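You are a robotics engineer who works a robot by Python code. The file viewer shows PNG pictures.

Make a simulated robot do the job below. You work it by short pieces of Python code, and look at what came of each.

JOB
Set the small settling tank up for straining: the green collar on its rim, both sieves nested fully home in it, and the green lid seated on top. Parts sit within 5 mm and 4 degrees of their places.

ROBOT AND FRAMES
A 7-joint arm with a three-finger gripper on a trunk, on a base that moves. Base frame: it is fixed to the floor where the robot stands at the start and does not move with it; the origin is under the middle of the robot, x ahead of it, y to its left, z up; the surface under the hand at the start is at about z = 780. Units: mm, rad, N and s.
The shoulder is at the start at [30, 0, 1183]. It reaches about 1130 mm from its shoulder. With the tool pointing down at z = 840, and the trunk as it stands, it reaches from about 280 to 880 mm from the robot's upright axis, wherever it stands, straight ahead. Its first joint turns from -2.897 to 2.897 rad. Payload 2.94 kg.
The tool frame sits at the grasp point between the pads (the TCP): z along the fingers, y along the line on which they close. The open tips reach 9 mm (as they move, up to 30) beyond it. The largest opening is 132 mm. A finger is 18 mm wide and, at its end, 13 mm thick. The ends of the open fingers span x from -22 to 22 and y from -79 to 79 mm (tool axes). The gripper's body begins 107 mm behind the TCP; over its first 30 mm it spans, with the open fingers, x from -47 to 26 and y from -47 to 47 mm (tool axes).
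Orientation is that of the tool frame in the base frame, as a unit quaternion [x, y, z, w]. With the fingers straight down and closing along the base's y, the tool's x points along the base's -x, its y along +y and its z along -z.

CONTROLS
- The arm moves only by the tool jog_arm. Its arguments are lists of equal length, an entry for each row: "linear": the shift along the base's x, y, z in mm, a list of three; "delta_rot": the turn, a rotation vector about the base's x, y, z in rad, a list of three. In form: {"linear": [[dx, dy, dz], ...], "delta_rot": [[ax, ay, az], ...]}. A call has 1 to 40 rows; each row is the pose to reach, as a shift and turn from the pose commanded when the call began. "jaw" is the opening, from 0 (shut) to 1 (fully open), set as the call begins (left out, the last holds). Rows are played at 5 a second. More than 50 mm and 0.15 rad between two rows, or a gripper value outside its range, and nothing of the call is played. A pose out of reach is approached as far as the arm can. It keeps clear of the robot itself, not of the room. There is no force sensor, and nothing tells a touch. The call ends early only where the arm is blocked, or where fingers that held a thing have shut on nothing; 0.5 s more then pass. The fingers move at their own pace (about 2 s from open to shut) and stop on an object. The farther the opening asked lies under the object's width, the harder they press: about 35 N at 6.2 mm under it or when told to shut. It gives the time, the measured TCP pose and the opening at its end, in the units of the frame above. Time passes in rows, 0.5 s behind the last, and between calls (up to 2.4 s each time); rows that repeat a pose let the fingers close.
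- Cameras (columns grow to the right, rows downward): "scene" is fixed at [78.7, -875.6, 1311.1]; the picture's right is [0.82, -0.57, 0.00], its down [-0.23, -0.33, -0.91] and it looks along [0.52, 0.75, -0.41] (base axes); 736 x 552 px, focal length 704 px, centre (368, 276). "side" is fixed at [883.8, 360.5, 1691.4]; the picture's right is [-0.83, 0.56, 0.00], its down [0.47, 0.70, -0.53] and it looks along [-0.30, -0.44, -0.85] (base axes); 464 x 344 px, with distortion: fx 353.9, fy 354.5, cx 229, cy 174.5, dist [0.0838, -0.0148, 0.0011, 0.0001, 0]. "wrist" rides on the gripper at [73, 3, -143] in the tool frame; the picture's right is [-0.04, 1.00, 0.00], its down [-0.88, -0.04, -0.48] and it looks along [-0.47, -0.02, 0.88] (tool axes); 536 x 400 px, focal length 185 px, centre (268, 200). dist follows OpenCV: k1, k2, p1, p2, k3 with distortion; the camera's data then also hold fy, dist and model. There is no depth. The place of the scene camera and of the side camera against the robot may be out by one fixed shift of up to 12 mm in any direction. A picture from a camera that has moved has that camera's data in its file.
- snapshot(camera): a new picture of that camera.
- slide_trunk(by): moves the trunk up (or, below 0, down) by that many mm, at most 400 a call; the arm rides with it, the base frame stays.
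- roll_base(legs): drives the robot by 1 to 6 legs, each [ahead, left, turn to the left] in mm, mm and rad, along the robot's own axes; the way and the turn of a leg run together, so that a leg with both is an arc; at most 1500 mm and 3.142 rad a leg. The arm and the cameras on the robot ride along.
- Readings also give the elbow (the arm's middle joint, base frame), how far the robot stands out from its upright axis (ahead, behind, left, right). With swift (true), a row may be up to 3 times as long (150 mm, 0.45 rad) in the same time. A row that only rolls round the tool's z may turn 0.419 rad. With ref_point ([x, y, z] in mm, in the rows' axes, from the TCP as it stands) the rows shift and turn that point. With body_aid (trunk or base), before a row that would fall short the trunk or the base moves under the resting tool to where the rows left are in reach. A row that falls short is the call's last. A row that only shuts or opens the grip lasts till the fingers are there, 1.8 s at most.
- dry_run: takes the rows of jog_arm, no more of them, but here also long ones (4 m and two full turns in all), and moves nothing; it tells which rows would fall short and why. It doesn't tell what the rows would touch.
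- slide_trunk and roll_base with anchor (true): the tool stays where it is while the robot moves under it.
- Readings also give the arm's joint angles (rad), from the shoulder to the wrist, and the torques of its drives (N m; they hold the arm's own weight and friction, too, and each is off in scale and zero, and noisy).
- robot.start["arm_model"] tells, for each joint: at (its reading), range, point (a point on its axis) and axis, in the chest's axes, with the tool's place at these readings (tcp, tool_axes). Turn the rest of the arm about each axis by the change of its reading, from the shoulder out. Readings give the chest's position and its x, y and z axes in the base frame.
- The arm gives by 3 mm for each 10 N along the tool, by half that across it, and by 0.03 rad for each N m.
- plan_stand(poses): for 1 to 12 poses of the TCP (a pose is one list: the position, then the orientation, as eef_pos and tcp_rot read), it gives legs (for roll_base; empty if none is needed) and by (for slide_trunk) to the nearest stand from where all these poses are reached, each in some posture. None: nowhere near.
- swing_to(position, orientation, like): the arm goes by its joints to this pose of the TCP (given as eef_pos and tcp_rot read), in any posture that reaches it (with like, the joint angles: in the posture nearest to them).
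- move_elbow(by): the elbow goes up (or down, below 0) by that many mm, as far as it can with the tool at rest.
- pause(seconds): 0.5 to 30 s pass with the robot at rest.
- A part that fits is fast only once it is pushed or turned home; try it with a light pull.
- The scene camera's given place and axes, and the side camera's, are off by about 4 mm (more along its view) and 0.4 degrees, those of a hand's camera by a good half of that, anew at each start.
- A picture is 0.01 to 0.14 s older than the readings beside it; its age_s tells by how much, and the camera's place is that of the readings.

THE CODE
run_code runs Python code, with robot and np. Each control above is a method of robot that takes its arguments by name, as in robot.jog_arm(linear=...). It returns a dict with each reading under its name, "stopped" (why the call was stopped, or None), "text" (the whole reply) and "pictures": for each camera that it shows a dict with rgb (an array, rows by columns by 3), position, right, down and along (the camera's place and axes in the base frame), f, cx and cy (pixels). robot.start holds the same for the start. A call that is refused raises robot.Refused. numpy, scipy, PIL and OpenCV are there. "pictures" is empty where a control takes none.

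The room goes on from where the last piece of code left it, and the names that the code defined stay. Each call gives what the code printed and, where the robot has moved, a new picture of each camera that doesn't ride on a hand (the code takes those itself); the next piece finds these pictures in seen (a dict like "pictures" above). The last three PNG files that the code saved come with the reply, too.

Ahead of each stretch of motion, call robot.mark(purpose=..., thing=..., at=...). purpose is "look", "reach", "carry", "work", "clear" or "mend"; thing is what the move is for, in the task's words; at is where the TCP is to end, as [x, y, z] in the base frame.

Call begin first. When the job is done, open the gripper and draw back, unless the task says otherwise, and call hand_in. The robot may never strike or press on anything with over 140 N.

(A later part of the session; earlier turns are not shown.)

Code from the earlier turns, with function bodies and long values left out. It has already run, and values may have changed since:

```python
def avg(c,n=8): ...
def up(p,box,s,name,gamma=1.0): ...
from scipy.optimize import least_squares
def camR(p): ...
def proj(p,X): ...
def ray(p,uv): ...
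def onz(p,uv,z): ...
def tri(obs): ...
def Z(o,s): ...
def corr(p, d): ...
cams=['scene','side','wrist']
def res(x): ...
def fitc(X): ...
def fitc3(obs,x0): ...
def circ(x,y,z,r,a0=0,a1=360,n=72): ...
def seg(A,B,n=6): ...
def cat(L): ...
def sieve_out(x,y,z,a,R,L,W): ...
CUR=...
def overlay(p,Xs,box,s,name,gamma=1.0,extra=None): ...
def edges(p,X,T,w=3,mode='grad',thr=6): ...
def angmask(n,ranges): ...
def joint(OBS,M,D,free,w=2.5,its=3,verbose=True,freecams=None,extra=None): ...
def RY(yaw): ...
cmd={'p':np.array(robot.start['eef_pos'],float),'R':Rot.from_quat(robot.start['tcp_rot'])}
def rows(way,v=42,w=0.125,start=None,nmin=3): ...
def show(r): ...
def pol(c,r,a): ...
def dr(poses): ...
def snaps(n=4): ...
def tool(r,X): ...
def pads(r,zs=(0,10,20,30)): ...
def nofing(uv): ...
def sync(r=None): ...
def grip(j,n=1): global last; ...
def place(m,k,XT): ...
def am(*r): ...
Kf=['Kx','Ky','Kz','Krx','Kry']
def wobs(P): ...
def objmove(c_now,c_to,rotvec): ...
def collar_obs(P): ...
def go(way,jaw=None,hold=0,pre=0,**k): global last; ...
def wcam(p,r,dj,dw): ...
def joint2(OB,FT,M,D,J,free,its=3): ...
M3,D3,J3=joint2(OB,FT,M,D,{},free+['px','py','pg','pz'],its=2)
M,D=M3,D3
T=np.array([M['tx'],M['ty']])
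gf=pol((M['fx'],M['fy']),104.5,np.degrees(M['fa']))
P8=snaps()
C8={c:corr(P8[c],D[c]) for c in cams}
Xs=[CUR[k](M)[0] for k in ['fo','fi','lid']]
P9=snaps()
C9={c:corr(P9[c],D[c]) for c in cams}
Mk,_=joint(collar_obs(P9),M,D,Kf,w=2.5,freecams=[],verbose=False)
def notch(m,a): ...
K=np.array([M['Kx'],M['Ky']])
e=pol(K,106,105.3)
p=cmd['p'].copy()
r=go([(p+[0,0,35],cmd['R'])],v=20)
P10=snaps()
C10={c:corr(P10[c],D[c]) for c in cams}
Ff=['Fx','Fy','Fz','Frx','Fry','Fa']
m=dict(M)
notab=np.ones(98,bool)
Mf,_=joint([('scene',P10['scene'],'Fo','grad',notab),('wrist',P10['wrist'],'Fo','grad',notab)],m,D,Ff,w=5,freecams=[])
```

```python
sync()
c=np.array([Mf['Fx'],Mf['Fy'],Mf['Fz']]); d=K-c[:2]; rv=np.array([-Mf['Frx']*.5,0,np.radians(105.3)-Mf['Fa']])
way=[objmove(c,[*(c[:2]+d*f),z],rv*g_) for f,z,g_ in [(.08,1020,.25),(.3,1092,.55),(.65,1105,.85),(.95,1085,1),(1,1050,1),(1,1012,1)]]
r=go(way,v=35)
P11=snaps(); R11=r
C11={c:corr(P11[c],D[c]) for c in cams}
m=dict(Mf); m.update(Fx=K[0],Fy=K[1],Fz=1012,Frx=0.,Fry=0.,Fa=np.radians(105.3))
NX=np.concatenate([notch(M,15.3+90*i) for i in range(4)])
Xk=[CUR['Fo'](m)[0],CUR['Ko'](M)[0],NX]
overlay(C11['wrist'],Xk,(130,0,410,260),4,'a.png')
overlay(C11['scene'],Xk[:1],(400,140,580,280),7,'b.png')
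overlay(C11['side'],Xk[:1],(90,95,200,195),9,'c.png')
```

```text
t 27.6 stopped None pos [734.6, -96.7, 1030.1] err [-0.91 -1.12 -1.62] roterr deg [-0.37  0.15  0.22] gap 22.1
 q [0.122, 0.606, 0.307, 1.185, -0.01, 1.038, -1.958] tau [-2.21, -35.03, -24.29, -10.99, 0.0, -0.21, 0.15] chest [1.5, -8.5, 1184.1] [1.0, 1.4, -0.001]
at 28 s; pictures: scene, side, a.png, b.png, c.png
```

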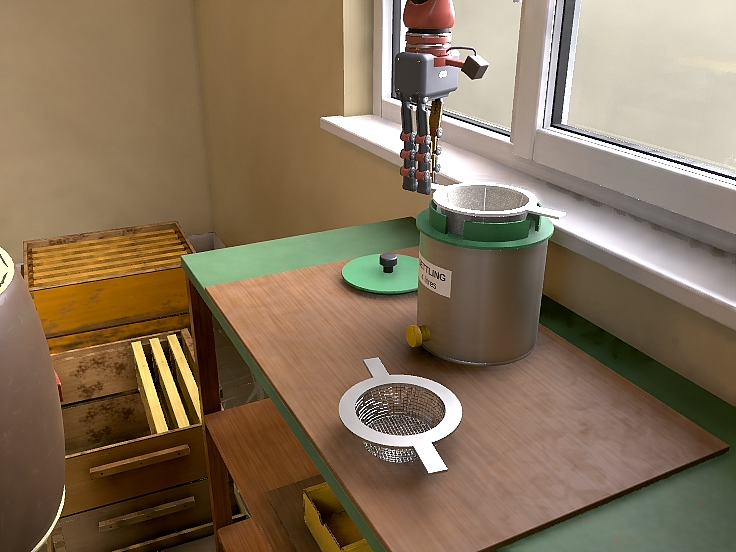

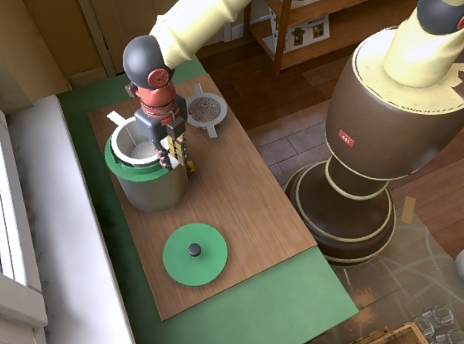

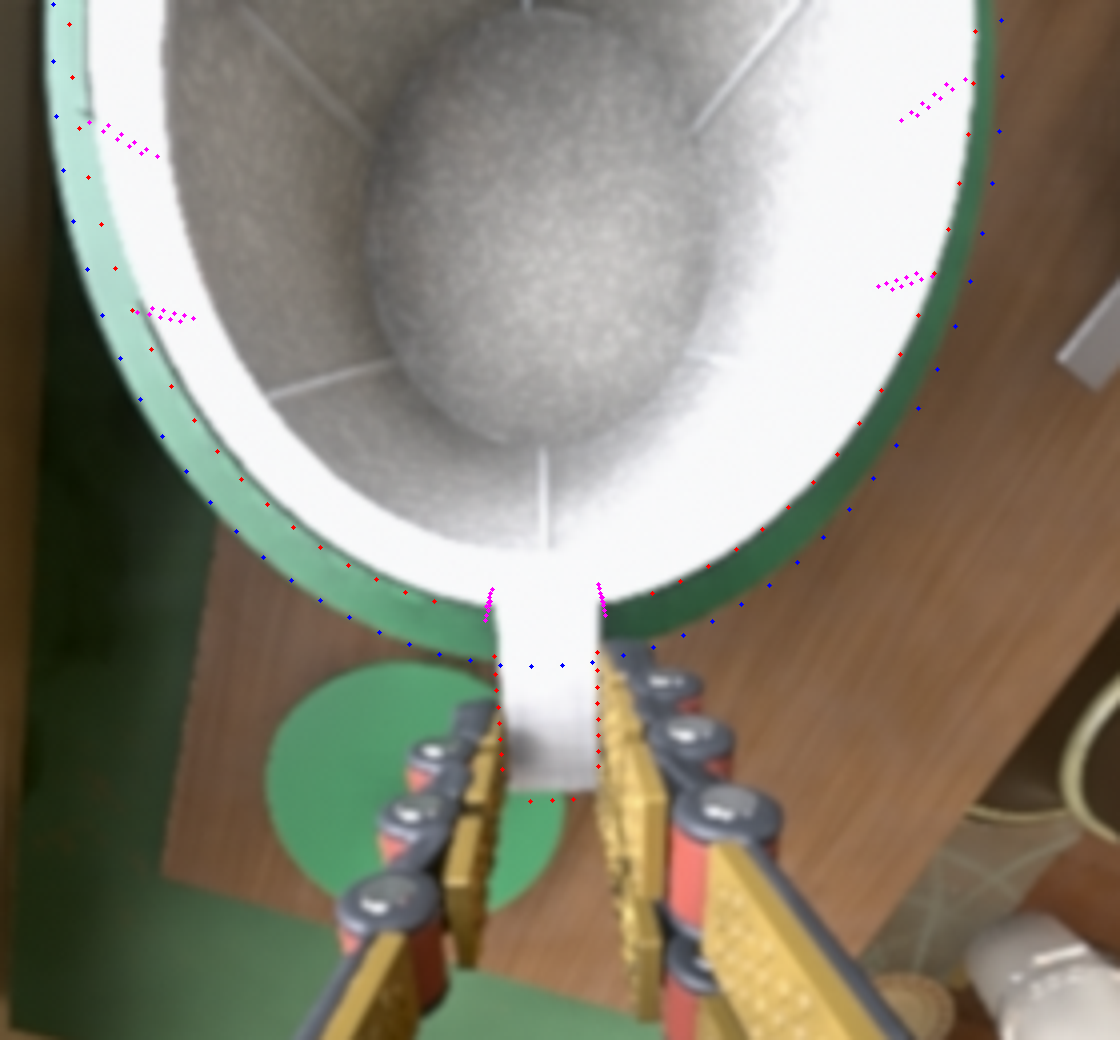

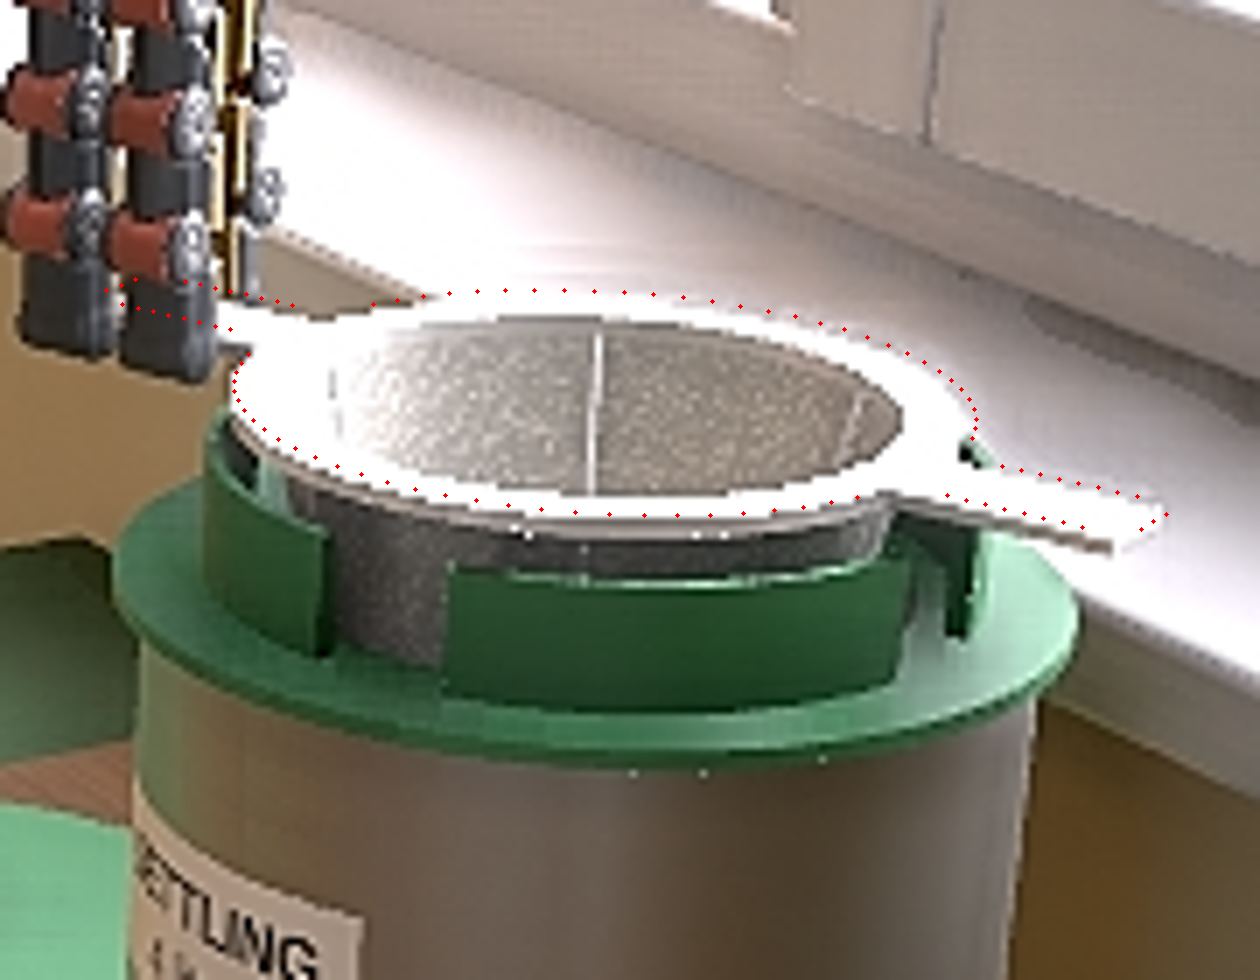

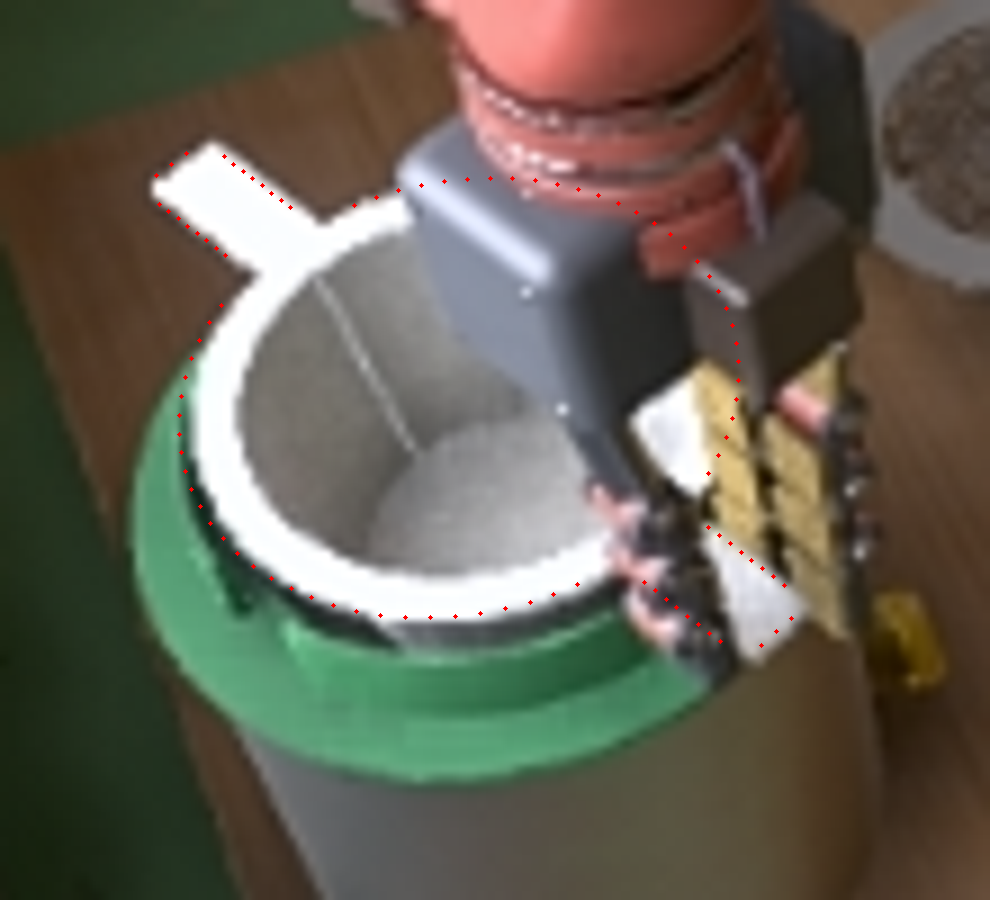

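```python
M['fRi']=61.2; m['fRi']=61.2
CUR['Fi']=lambda m:place(m,'F',circ(0,0,0,m['fRi']))
# index layout of Fo: 0-29 arc(+16..164), 30-48 gripped tab, 49-78 arc(196..344), 79-97 far tab
def idx(*rs):
    k=np.zeros(98,bool)
    for a,b in rs: k[a:b]=True
    return k
def fine_obs(P):
    return [('scene',P['scene'],'Fo','-',idx((2,30),(79,87))),('scene',P['scene'],'Fi','+',am((200,70))),
     ('side',P['side'],'Fo','-',idx((49,77),(79,98),(29,30))),('side',P['side'],'Fi','+',am((275,85)))]
Mf,_=joint(fine_obs(P11),m,D,Ff,w=2.5,freecams=[]); print(np.degrees([Mf['Frx'],Mf['Fry'],Mf['Fa']]),K)
ob=[('wrist',P11['wrist'],'Fo','-',idx((1,30),(49,78))),('wrist',P11['wrist'],'Ko','grad',am((350,92),(125,230)))]
Mf2,_=joint(fine_obs(P11)+ob,Mf,D,Ff,w=4,freecams=['wrist']); print(np.degrees([Mf2['Frx'],Mf2['Fry'],Mf2['Fa']]),K)
# notch edges seen in the scene picture before the sieve came
def nedge(p,a,R_,mode='grad'):
    def X(a):
        b=np.radians(a); return place(M,'K',seg([R_*np.cos(b),R_*np.sin(b),4],[R_*np.cos(b),R_*np.sin(b),26],8))
    for it in range(2):
        e,n,ok=edges(p,*X(a),w=1.5,mode=mode)
        if ok.sum()<3: return np.nan
        a=least_squares(lambda x:((proj(p,X(x[0])[0])-e)*n).sum(1)[ok],[a],loss='soft_l1',f_scale=.2).x[0]
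    return round(a,2)
for a,R_ in [(5,76.2),(25.3,79.4),(25.3,76.2),(94.5,79.4),(94.5,76.2),(115,76.2),(185.3,79.4),(185.3,76.2),(205.5,79.4),(274.5,79.4),(296,79.4),(296,76.2)]:
    print(a,R_,nedge(C9['scene'],a,R_))
overlay(C9['side'],[NX],(100,110,190,190),12,'c.png')
```

```text
scene Fo 35 med 0.27 bias 0.05
scene Fi 46 med 0.13 bias -0.02
side Fo 48 med 0.19 bias 0.10
side Fi 34 med 0.14 bias -0.16
{'Fx': (761.758, 0.35), 'Fy': (-199.205, 0.26), 'Fz': (1010.931, 0.18), 'Frx': (-0.006, 0.0), 'Fry': (0.005, 0.0), 'Fa': (1.838, 0.01)}
[ -0.32   0.31 105.29] [ 763.89 -199.86]
scene Fo 35 med 0.24 bias 0.14
scene Fi 46 med 0.17 bias 0.14
side Fo 48 med 0.17 bias 0.15
side Fi 34 med 0.09 bias -0.00
wrist Fo 35 med 0.10 bias -0.32
wrist Ko 37 med 0.13 bias 0.31
{'Fx': (761.086, 0.18), 'Fy': (-199.463, 0.21), 'Fz': (1011.038, 0.16), 'Frx': (-0.007, 0.0), 'Fry': (0.01, 0.0), 'Fa': (1.845, 0.0)}
wrist [ 0.41  1.12 -0.25] [-0.    0.11  0.07]
[ -0.41   0.59 105.71] [ 763.89 -199.86]
5 76.2 5.81
25.3 79.4 26.73
25.3 76.2 26.01
94.5 79.4 93.96
94.5 76.2 93.37
115 76.2 112.27
185.3 79.4 184.97
185.3 76.2 186.23
205.5 79.4 205.66
274.5 79.4 275.28
296 79.4 294.35
296 76.2 nan
at 28 s; pictures: c.png
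```

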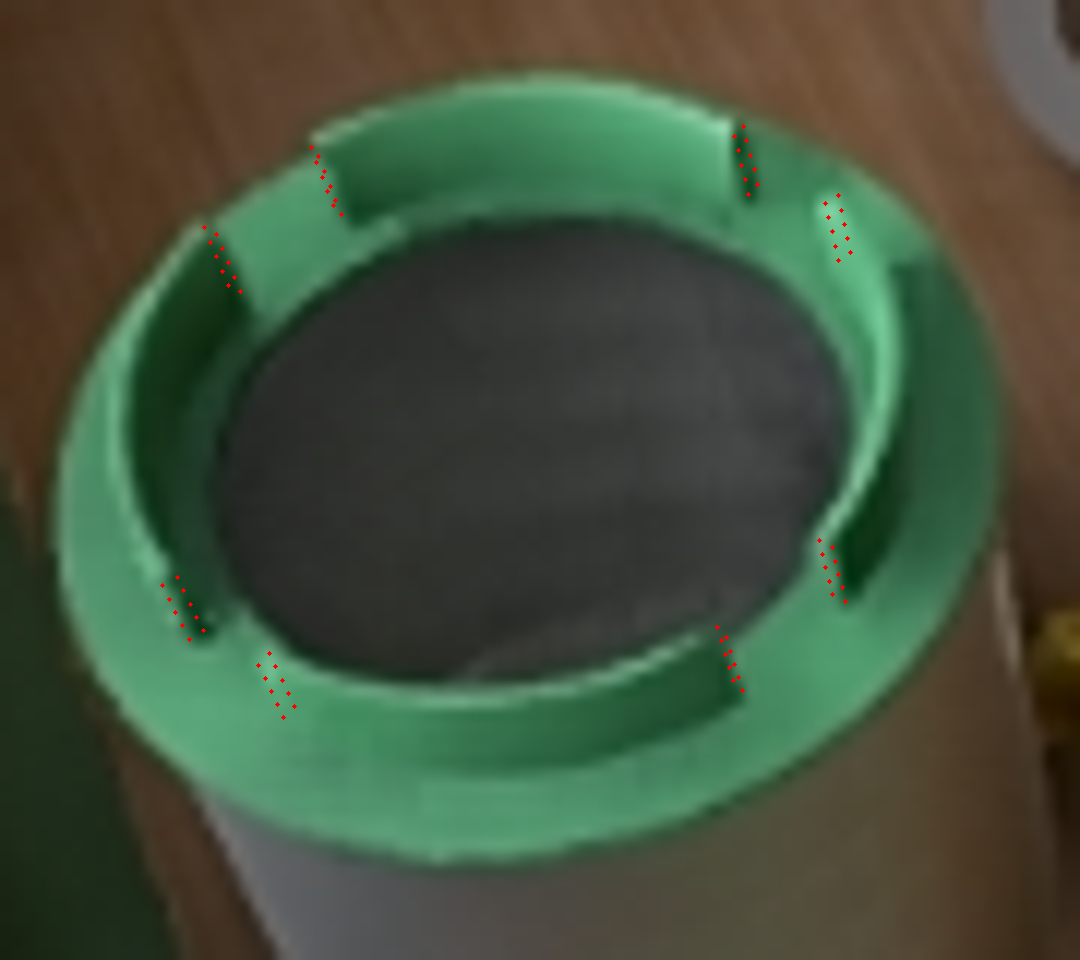

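```python
sync()
c=np.array([761.5,-199.3,1011.])
r=go([objmove(c,[*K,1005.],np.radians([.3,-.3,.1]))],v=10)
P12=snaps(); R12=r
C12={c:corr(P12[c],D[c]) for c in cams}
m=dict(Mf); m.update(Fx=K[0],Fy=K[1],Fz=1005,Frx=0.,Fry=0.,Fa=np.radians(105.6))
Mf,_=joint(fine_obs(P12),m,D,Ff,w=2.5,freecams=[]); print(np.degrees([Mf['Frx'],Mf['Fry'],Mf['Fa']]),K)
def fw(P): return [('wrist',P['wrist'],'Fo','-',idx((1,30),(49,78))),('wrist',P['wrist'],'Ko','grad',am((350,88),(128,230)))]
Mf2,_=joint(fine_obs(P12)+fw(P12),Mf,D,Ff,w=4,freecams=['wrist']); print(np.degrees([Mf2['Frx'],Mf2['Fry'],Mf2['Fa']]),K)
up(P12['wrist'],(120,0,420,260),4,'a.png')
up(P12['scene'],(390,140,580,280),7,'b.png')
```

```text
t 28.7 stopped None pos [737.8, -97.4, 1025.8] err [1.09 0.01 1.3 ] roterr deg [ 0.04 -0.39 -0.01] gap 22.1
 q [0.126, 0.609, 0.311, 1.183, -0.003, 1.023, -1.963] tau [-1.9, -34.59, -25.12, -10.78, 0.01, -0.16, 0.21] chest [1.3, -8.5, 1184.1] [1.0, 1.4, -0.001]
scene Fo 36 med 0.15 bias 0.06
scene Fi 46 med 0.20 bias -0.14
side Fo 48 med 0.15 bias 0.09
side Fi 34 med 0.11 bias -0.17
{'Fx': (764.457, 0.33), 'Fy': (-200.167, 0.26), 'Fz': (1006.421, 0.18), 'Frx': (0.0, 0.0), 'Fry': (-0.005, 0.0), 'Fa': (1.839, 0.01)}
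[  0.    -0.3  105.38] [ 763.89 -199.86]
scene Fo 36 med 0.18 bias 0.13
scene Fi 46 med 0.19 bias 0.01
side Fo 48 med 0.16 bias 0.14
side Fi 34 med 0.07 bias -0.03
wrist Fo 35 med 0.07 bias -0.22
wrist Ko 35 med 0.16 bias 0.35
{'Fx': (763.793, 0.18), 'Fy': (-200.314, 0.21), 'Fz': (1006.498, 0.16), 'Frx': (-0.001, 0.0), 'Fry': (-0.0, 0.0), 'Fa': (1.847, 0.0)}
wrist [ 0.74 -0.72  1.92] [-0.    0.12  0.07]
[ -0.06  -0.02 105.81] [ 763.89 -199.86]
at 29 s; pictures: scene, side, a.png, b.png
```

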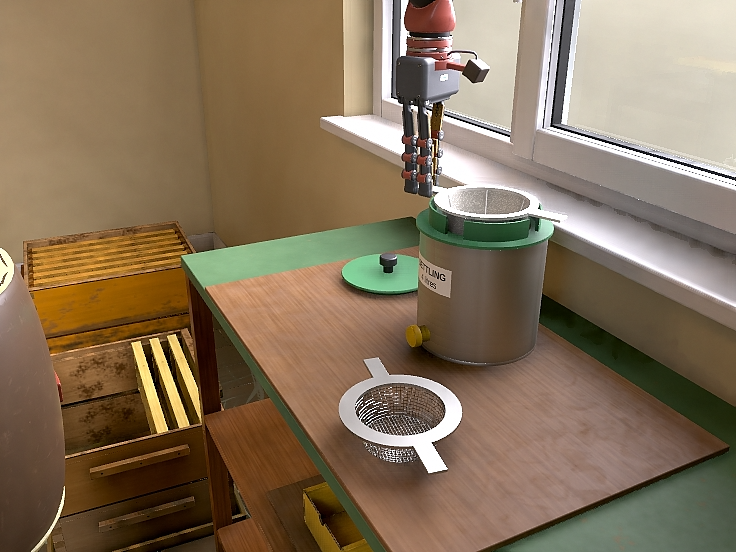

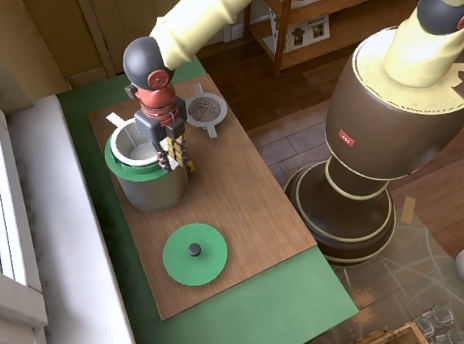

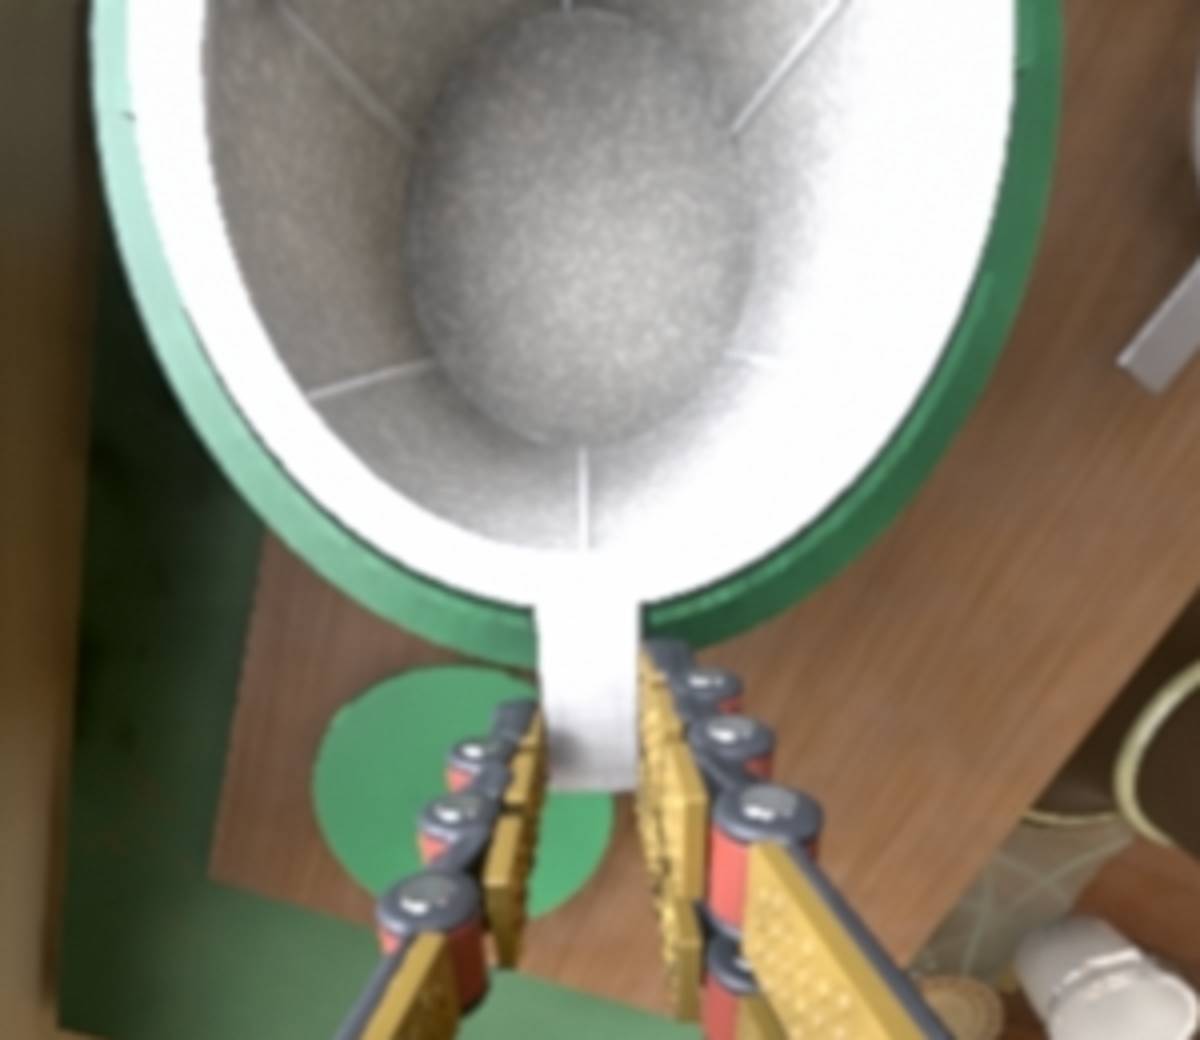

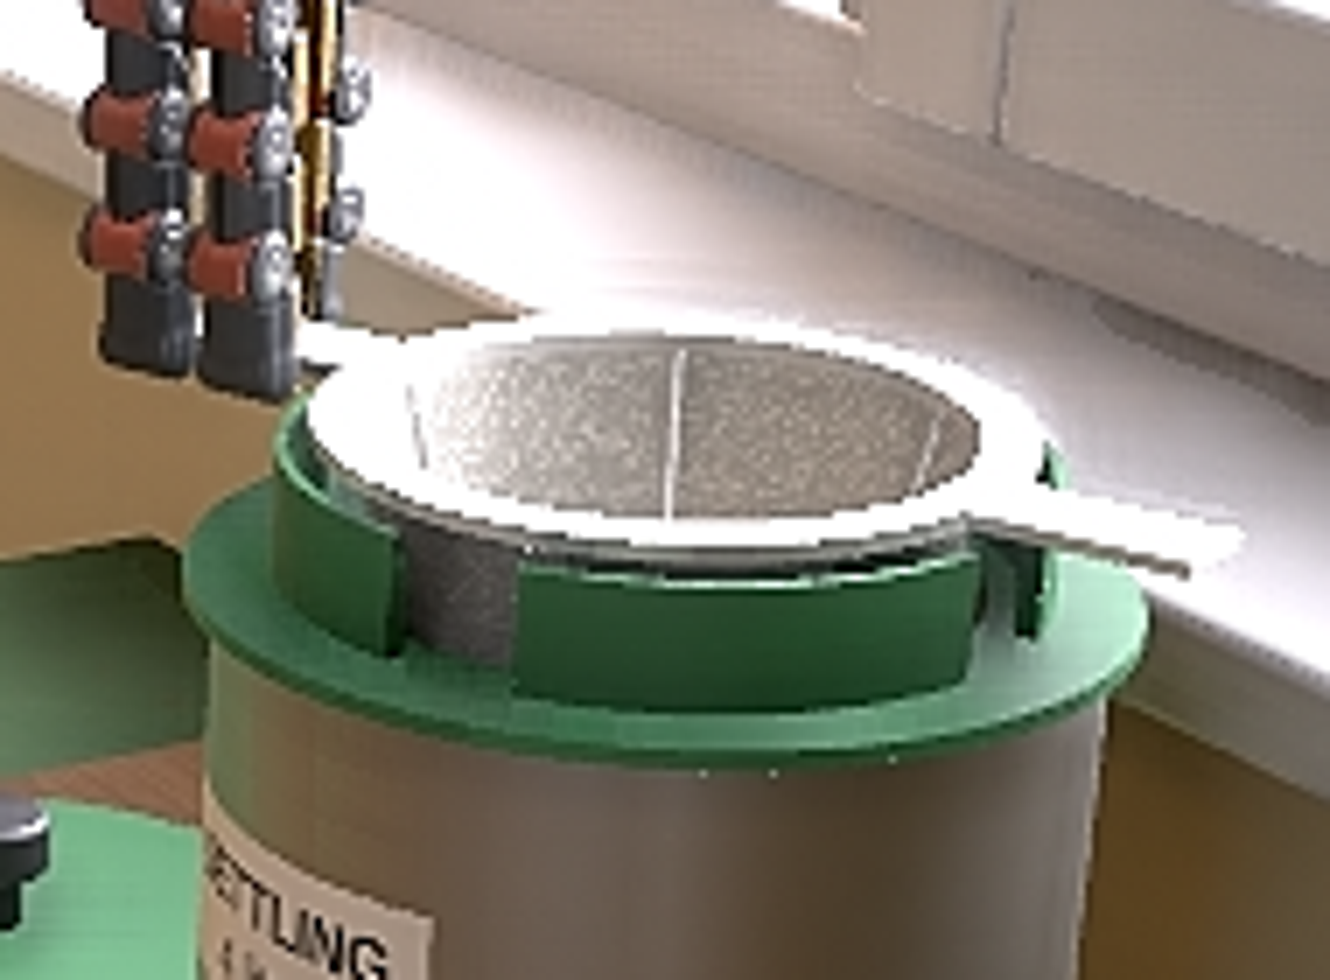

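```python
sync()
c=np.array([764.1,-200.2,1006.45]); ax=np.array([np.cos(np.radians(15.6)),np.sin(np.radians(15.6)),0])
r=go([objmove(c,[*K,994.],ax*0),objmove(c,[*K,981.7],ax*np.radians(.9))],v=7)
P13=snaps(); R13=r
C13={c:corr(P13[c],D[c]) for c in cams}
m=dict(Mf); m.update(Fx=K[0],Fy=K[1],Fz=982,Frx=0.015,Fry=0.004,Fa=np.radians(105.6))
up(P13['wrist'],(120,0,420,260),4,'a.png')
overlay(C13['scene'],[CUR['Fo'](m)[0],CUR['Ko'](M)[0]],(390,150,580,280),7,'b.png')
```

```text
t 30.2 stopped None pos [737.1, -98.4, 1003.0] err [-0.58 -1.03  0.29] roterr deg [0.24 0.07 0.01] gap 22.1
 q [0.133, 0.634, 0.323, 1.18, 0.016, 1.0, -1.981] tau [-2.46, -35.45, -24.59, -10.79, 0.09, -0.1, 0.23] chest [1.6, -8.7, 1184.1] [1.0, 1.4, -0.001]
at 30 s; pictures: scene, side, a.png, b.png
```

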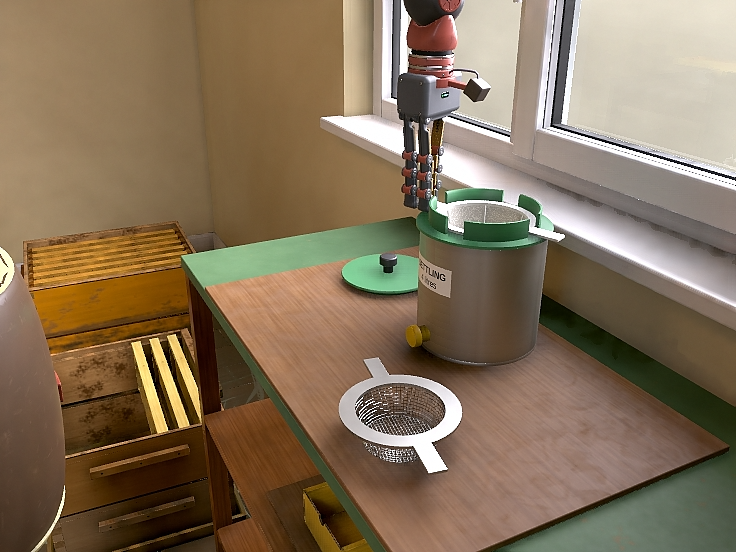

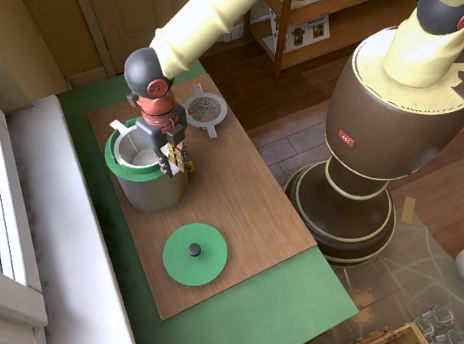

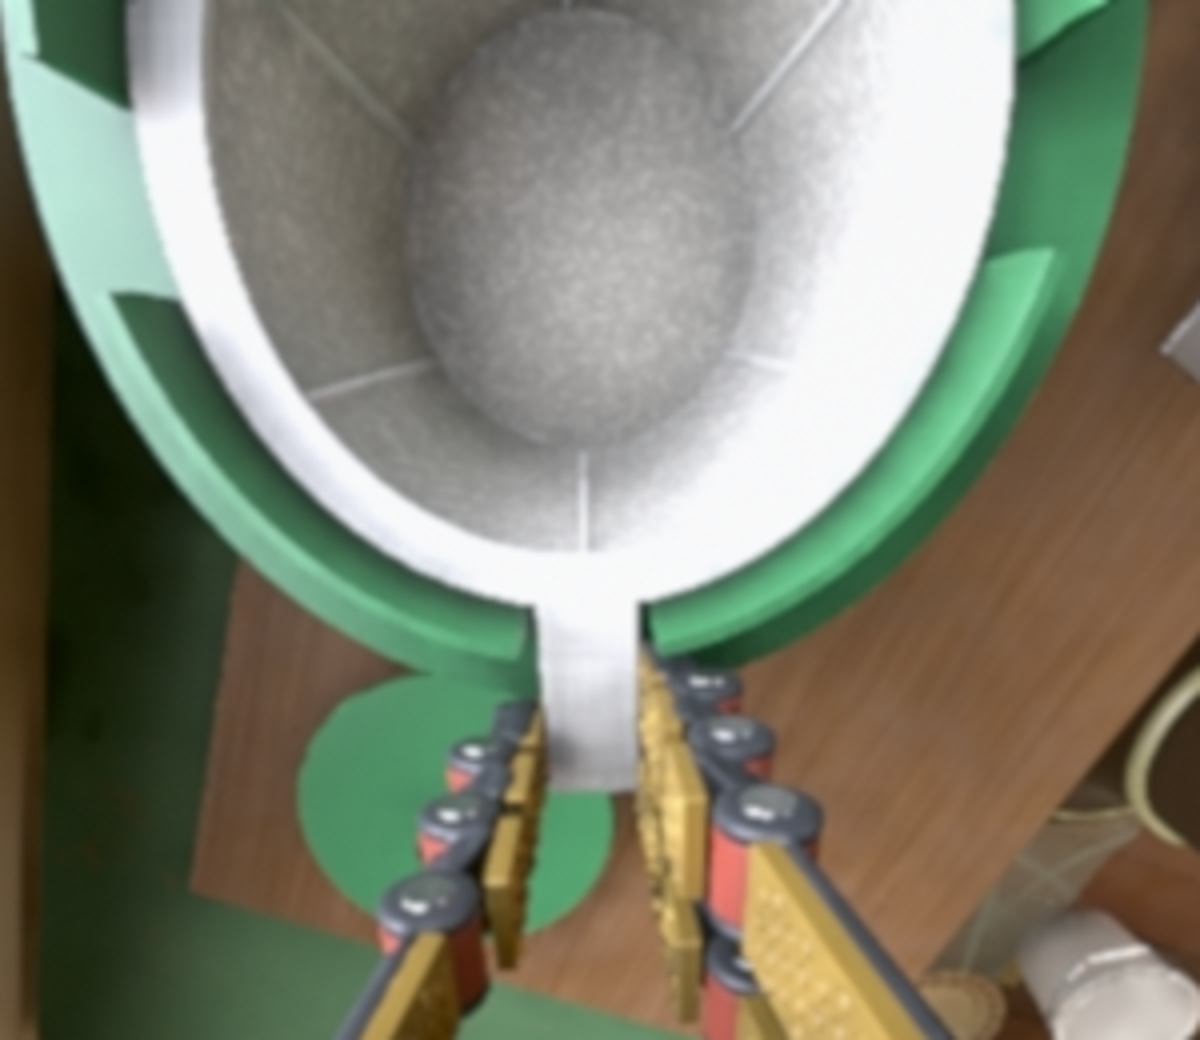

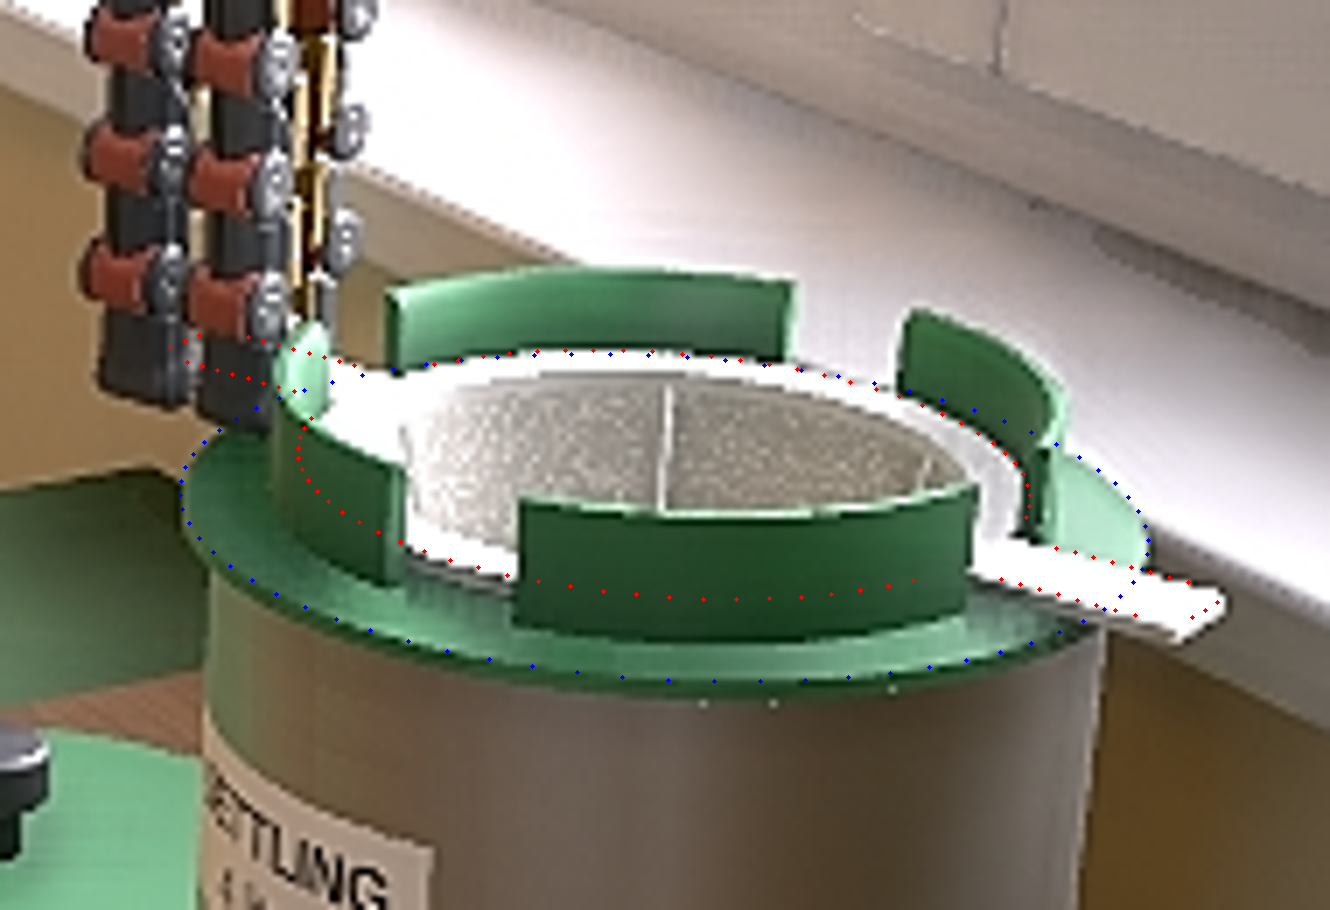

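```python
sync(); p=cmd['p'].copy()
q=p+[-4,12,55]
robot.mark(purpose='clear',thing='fine sieve',at=q.tolist())
r=go([(q,cmd['R'])],jaw=0.32,pre=1,v=30)
gc=pol((M['cx'],M['cy']),105.5,np.degrees(M['ca'])+180); yc=np.degrees(M['ca'])
robot.mark(purpose='reach',thing='coarse sieve',at=[float(gc[0]),float(gc[1]),855.])
r=go([((610,-190,1048),RY(92)),((497,-405,955),RY(75)),((*gc,886),RY(yc))])
P14=snaps(); R14=r
C14={c:corr(P14[c],D[c]) for c in cams}
Xs=[CUR[k](M)[0] for k in ['co','ci']]
overlay(C14['wrist'],Xs+[pads(r,(29,))],(150,90,390,310),5,'a.png')
overlay(C14['scene'],[pads(r,(0,29))],(380,380,480,490),9,'b.png')
m.update(Fz=977,Frx=0,Fry=0)
ob=[('side',P14['side'],'Fo','-',idx((12,30),(30,49),(66,79),(79,98))),('side',P14['side'],'Fi','+',am((200,30))),('scene',P14['scene'],'Fi','+',am((320,100))),('scene',P14['scene'],'Fo','-',idx((55,78),(30,36)))]
Mf,_=joint(ob,m,D,Ff,w=2.5,freecams=[]); print(np.degrees([Mf['Frx'],Mf['Fry'],Mf['Fa']]),K)
overlay(C14['scene'],[CUR['Fo'](Mf)[0],CUR['Ko'](M)[0]],(390,150,580,280),7,'c.png')
```

```text
t 32.5 stopped None pos [733.4, -85.9, 1056.4] err [ 0.3  0.5 -1.6] roterr deg [-0.02  0.16 -0.16] gap 41.6
 q [0.115, 0.581, 0.293, 1.183, 0.016, 1.08, -1.965] tau [-2.79, -33.79, -24.87, -11.75, 0.12, 0.02, 0.17] chest [1.3, -8.5, 1184.1] [1.0, 1.4, -0.001]
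t 36.0 stopped None pos [479.2, -435.2, 885.4] err [-0.51  1.29 -0.6 ] roterr deg [0.12 0.23 0.13] gap 41.6
 q [0.756, 0.546, 0.482, 1.442, -0.01, 0.67, -2.004] tau [-1.8, -32.15, -21.9, -8.96, -0.05, -0.17, 0.2] chest [-0.1, -11.5, 1185.2] [1.0, 1.4, -0.001]
side Fo 54 med 0.10 bias 0.10
side Fi 33 med 0.11 bias -0.09
scene Fi 20 med 0.14 bias 0.03
scene Fo 21 med 0.23 bias -0.04
{'Fx': (764.171, 0.3), 'Fy': (-198.81, 0.66), 'Fz': (976.854, 0.57), 'Frx': (0.002, 0.01), 'Fry': (-0.01, 0.01), 'Fa': (1.839, 0.0)}
[  0.11  -0.58 105.34] [ 763.89 -199.86]
at 36 s; pictures: scene, side, a.png, b.png, c.png
```

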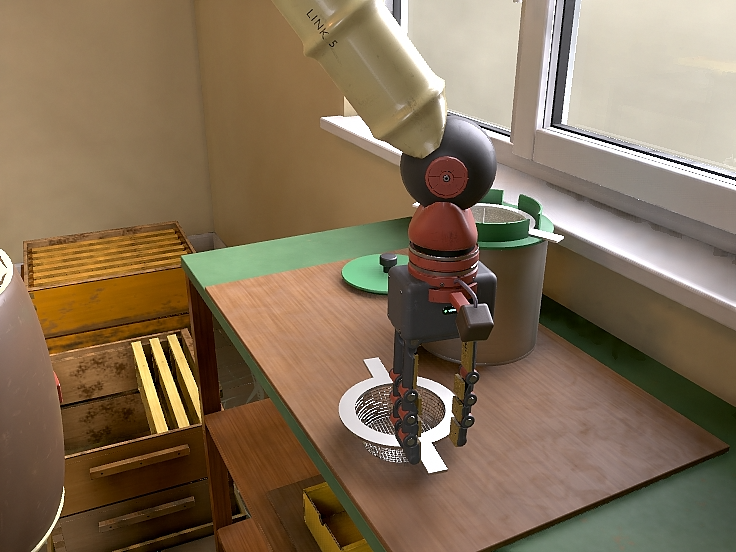

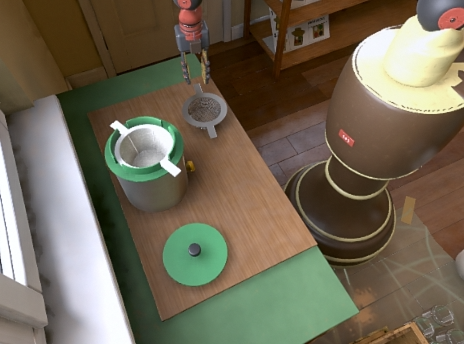

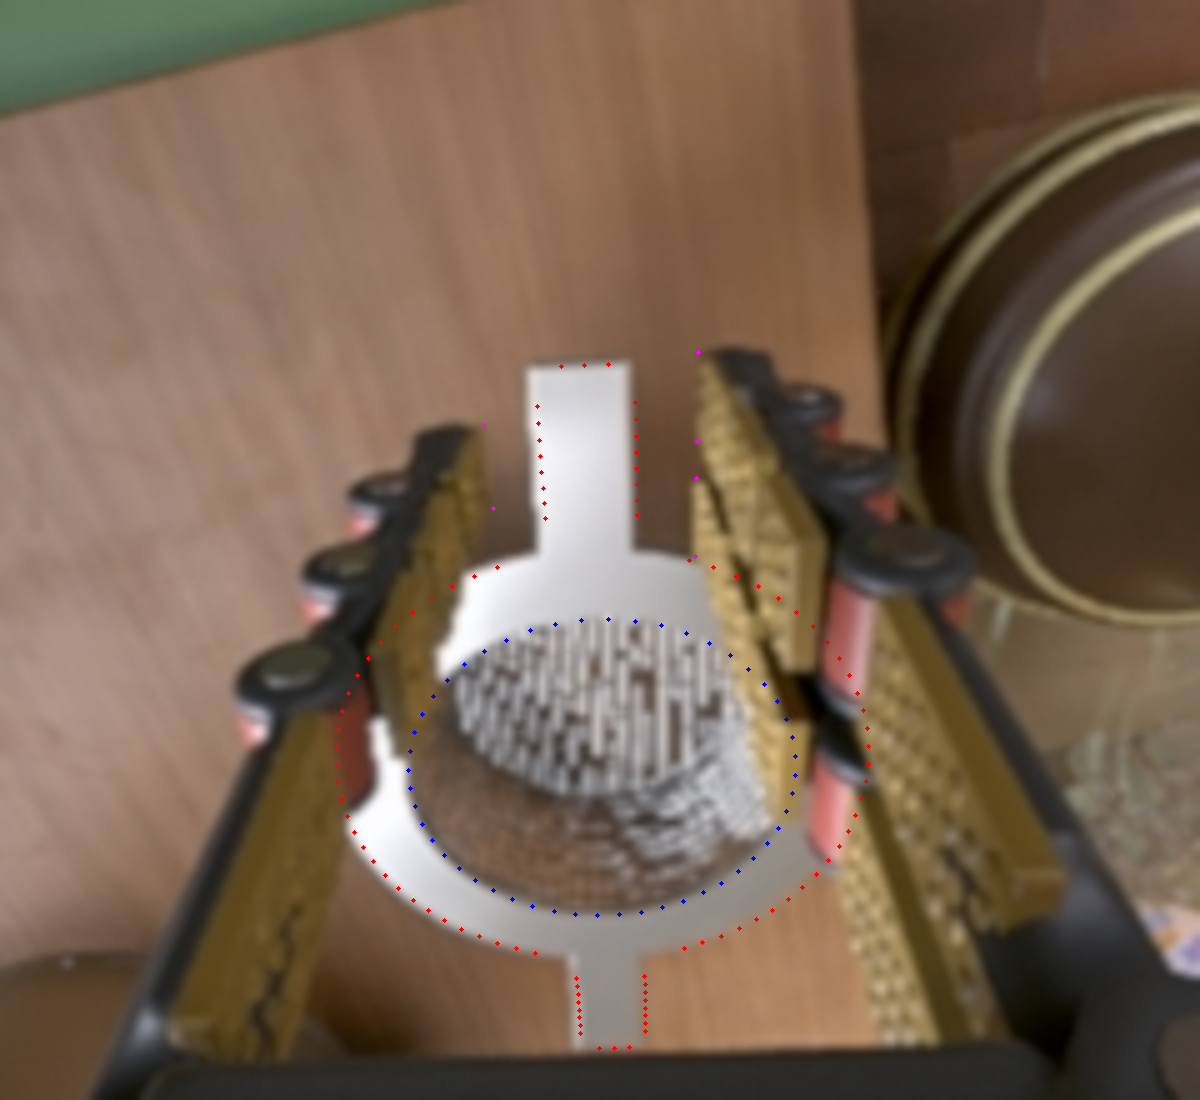

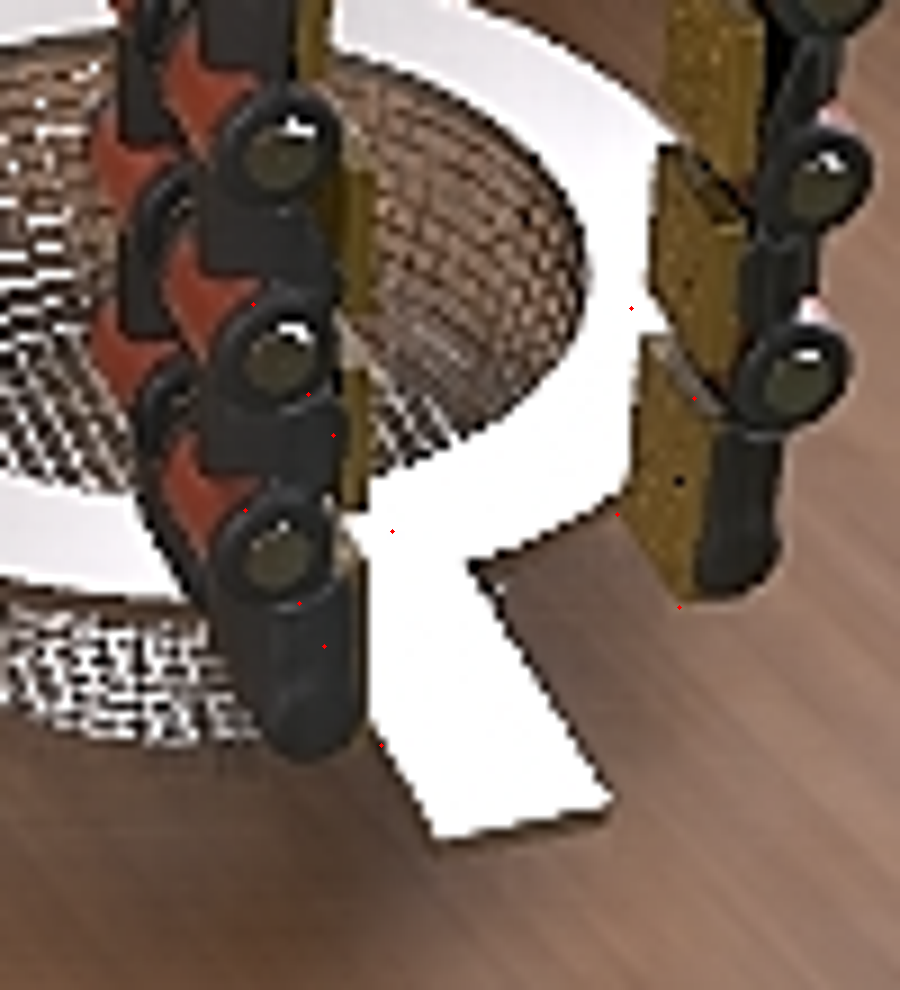

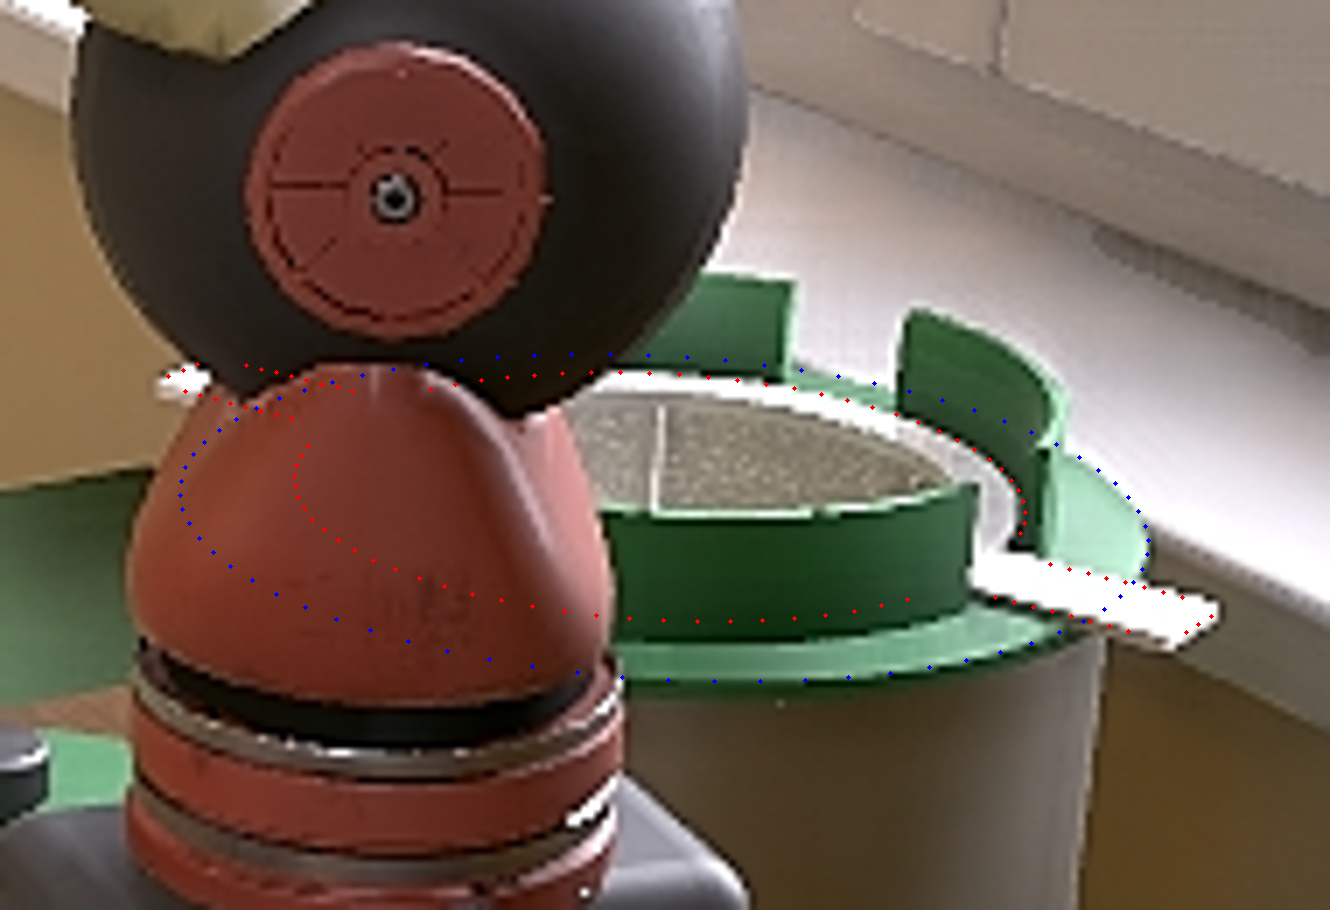

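```python
MF=dict(Mf)
r=go([((gc[0]+1.0,gc[1]-0.7,854.8),RY(yc))],v=15)
assert r['stopped'] is None and abs(r['eef_pos'][2]-854.3)<1.8
r=grip(0.08)
P15=snaps(); R15=r
C15={c:corr(P15[c],D[c]) for c in cams}
overlay(C15['wrist'],Xs+[pads(r,(29,))],(150,90,390,310),5,'a.png')
overlay(C15['scene'],Xs[:1],(325,345,485,495),7,'b.png')
```

```text
t 37.2 stopped None pos [480.6, -435.2, 854.7] err [-0.11  1.99 -0.1 ] roterr deg [0.19 0.13 0.13] gap 41.6
 q [0.756, 0.592, 0.497, 1.419, -0.012, 0.628, -2.004] tau [-1.63, -31.98, -22.18, -7.4, 0.0, -0.15, 0.25] chest [0.1, -11.7, 1185.1] [1.0, 1.4, -0.001]
t 38.4 stopped None pos [480.3, -435.6, 854.9] err [-0.41  1.59  0.1 ] roterr deg [-0.27  0.37  0.13] gap 22.3
 q [0.752, 0.592, 0.497, 1.421, -0.026, 0.627, -1.99] tau [-2.84, -31.66, -21.29, -6.63, -0.02, -0.1, 0.1] chest [0.1, -11.7, 1185.1] [1.0, 1.4, -0.001]
at 38 s; pictures: scene, side, a.png, b.png
```

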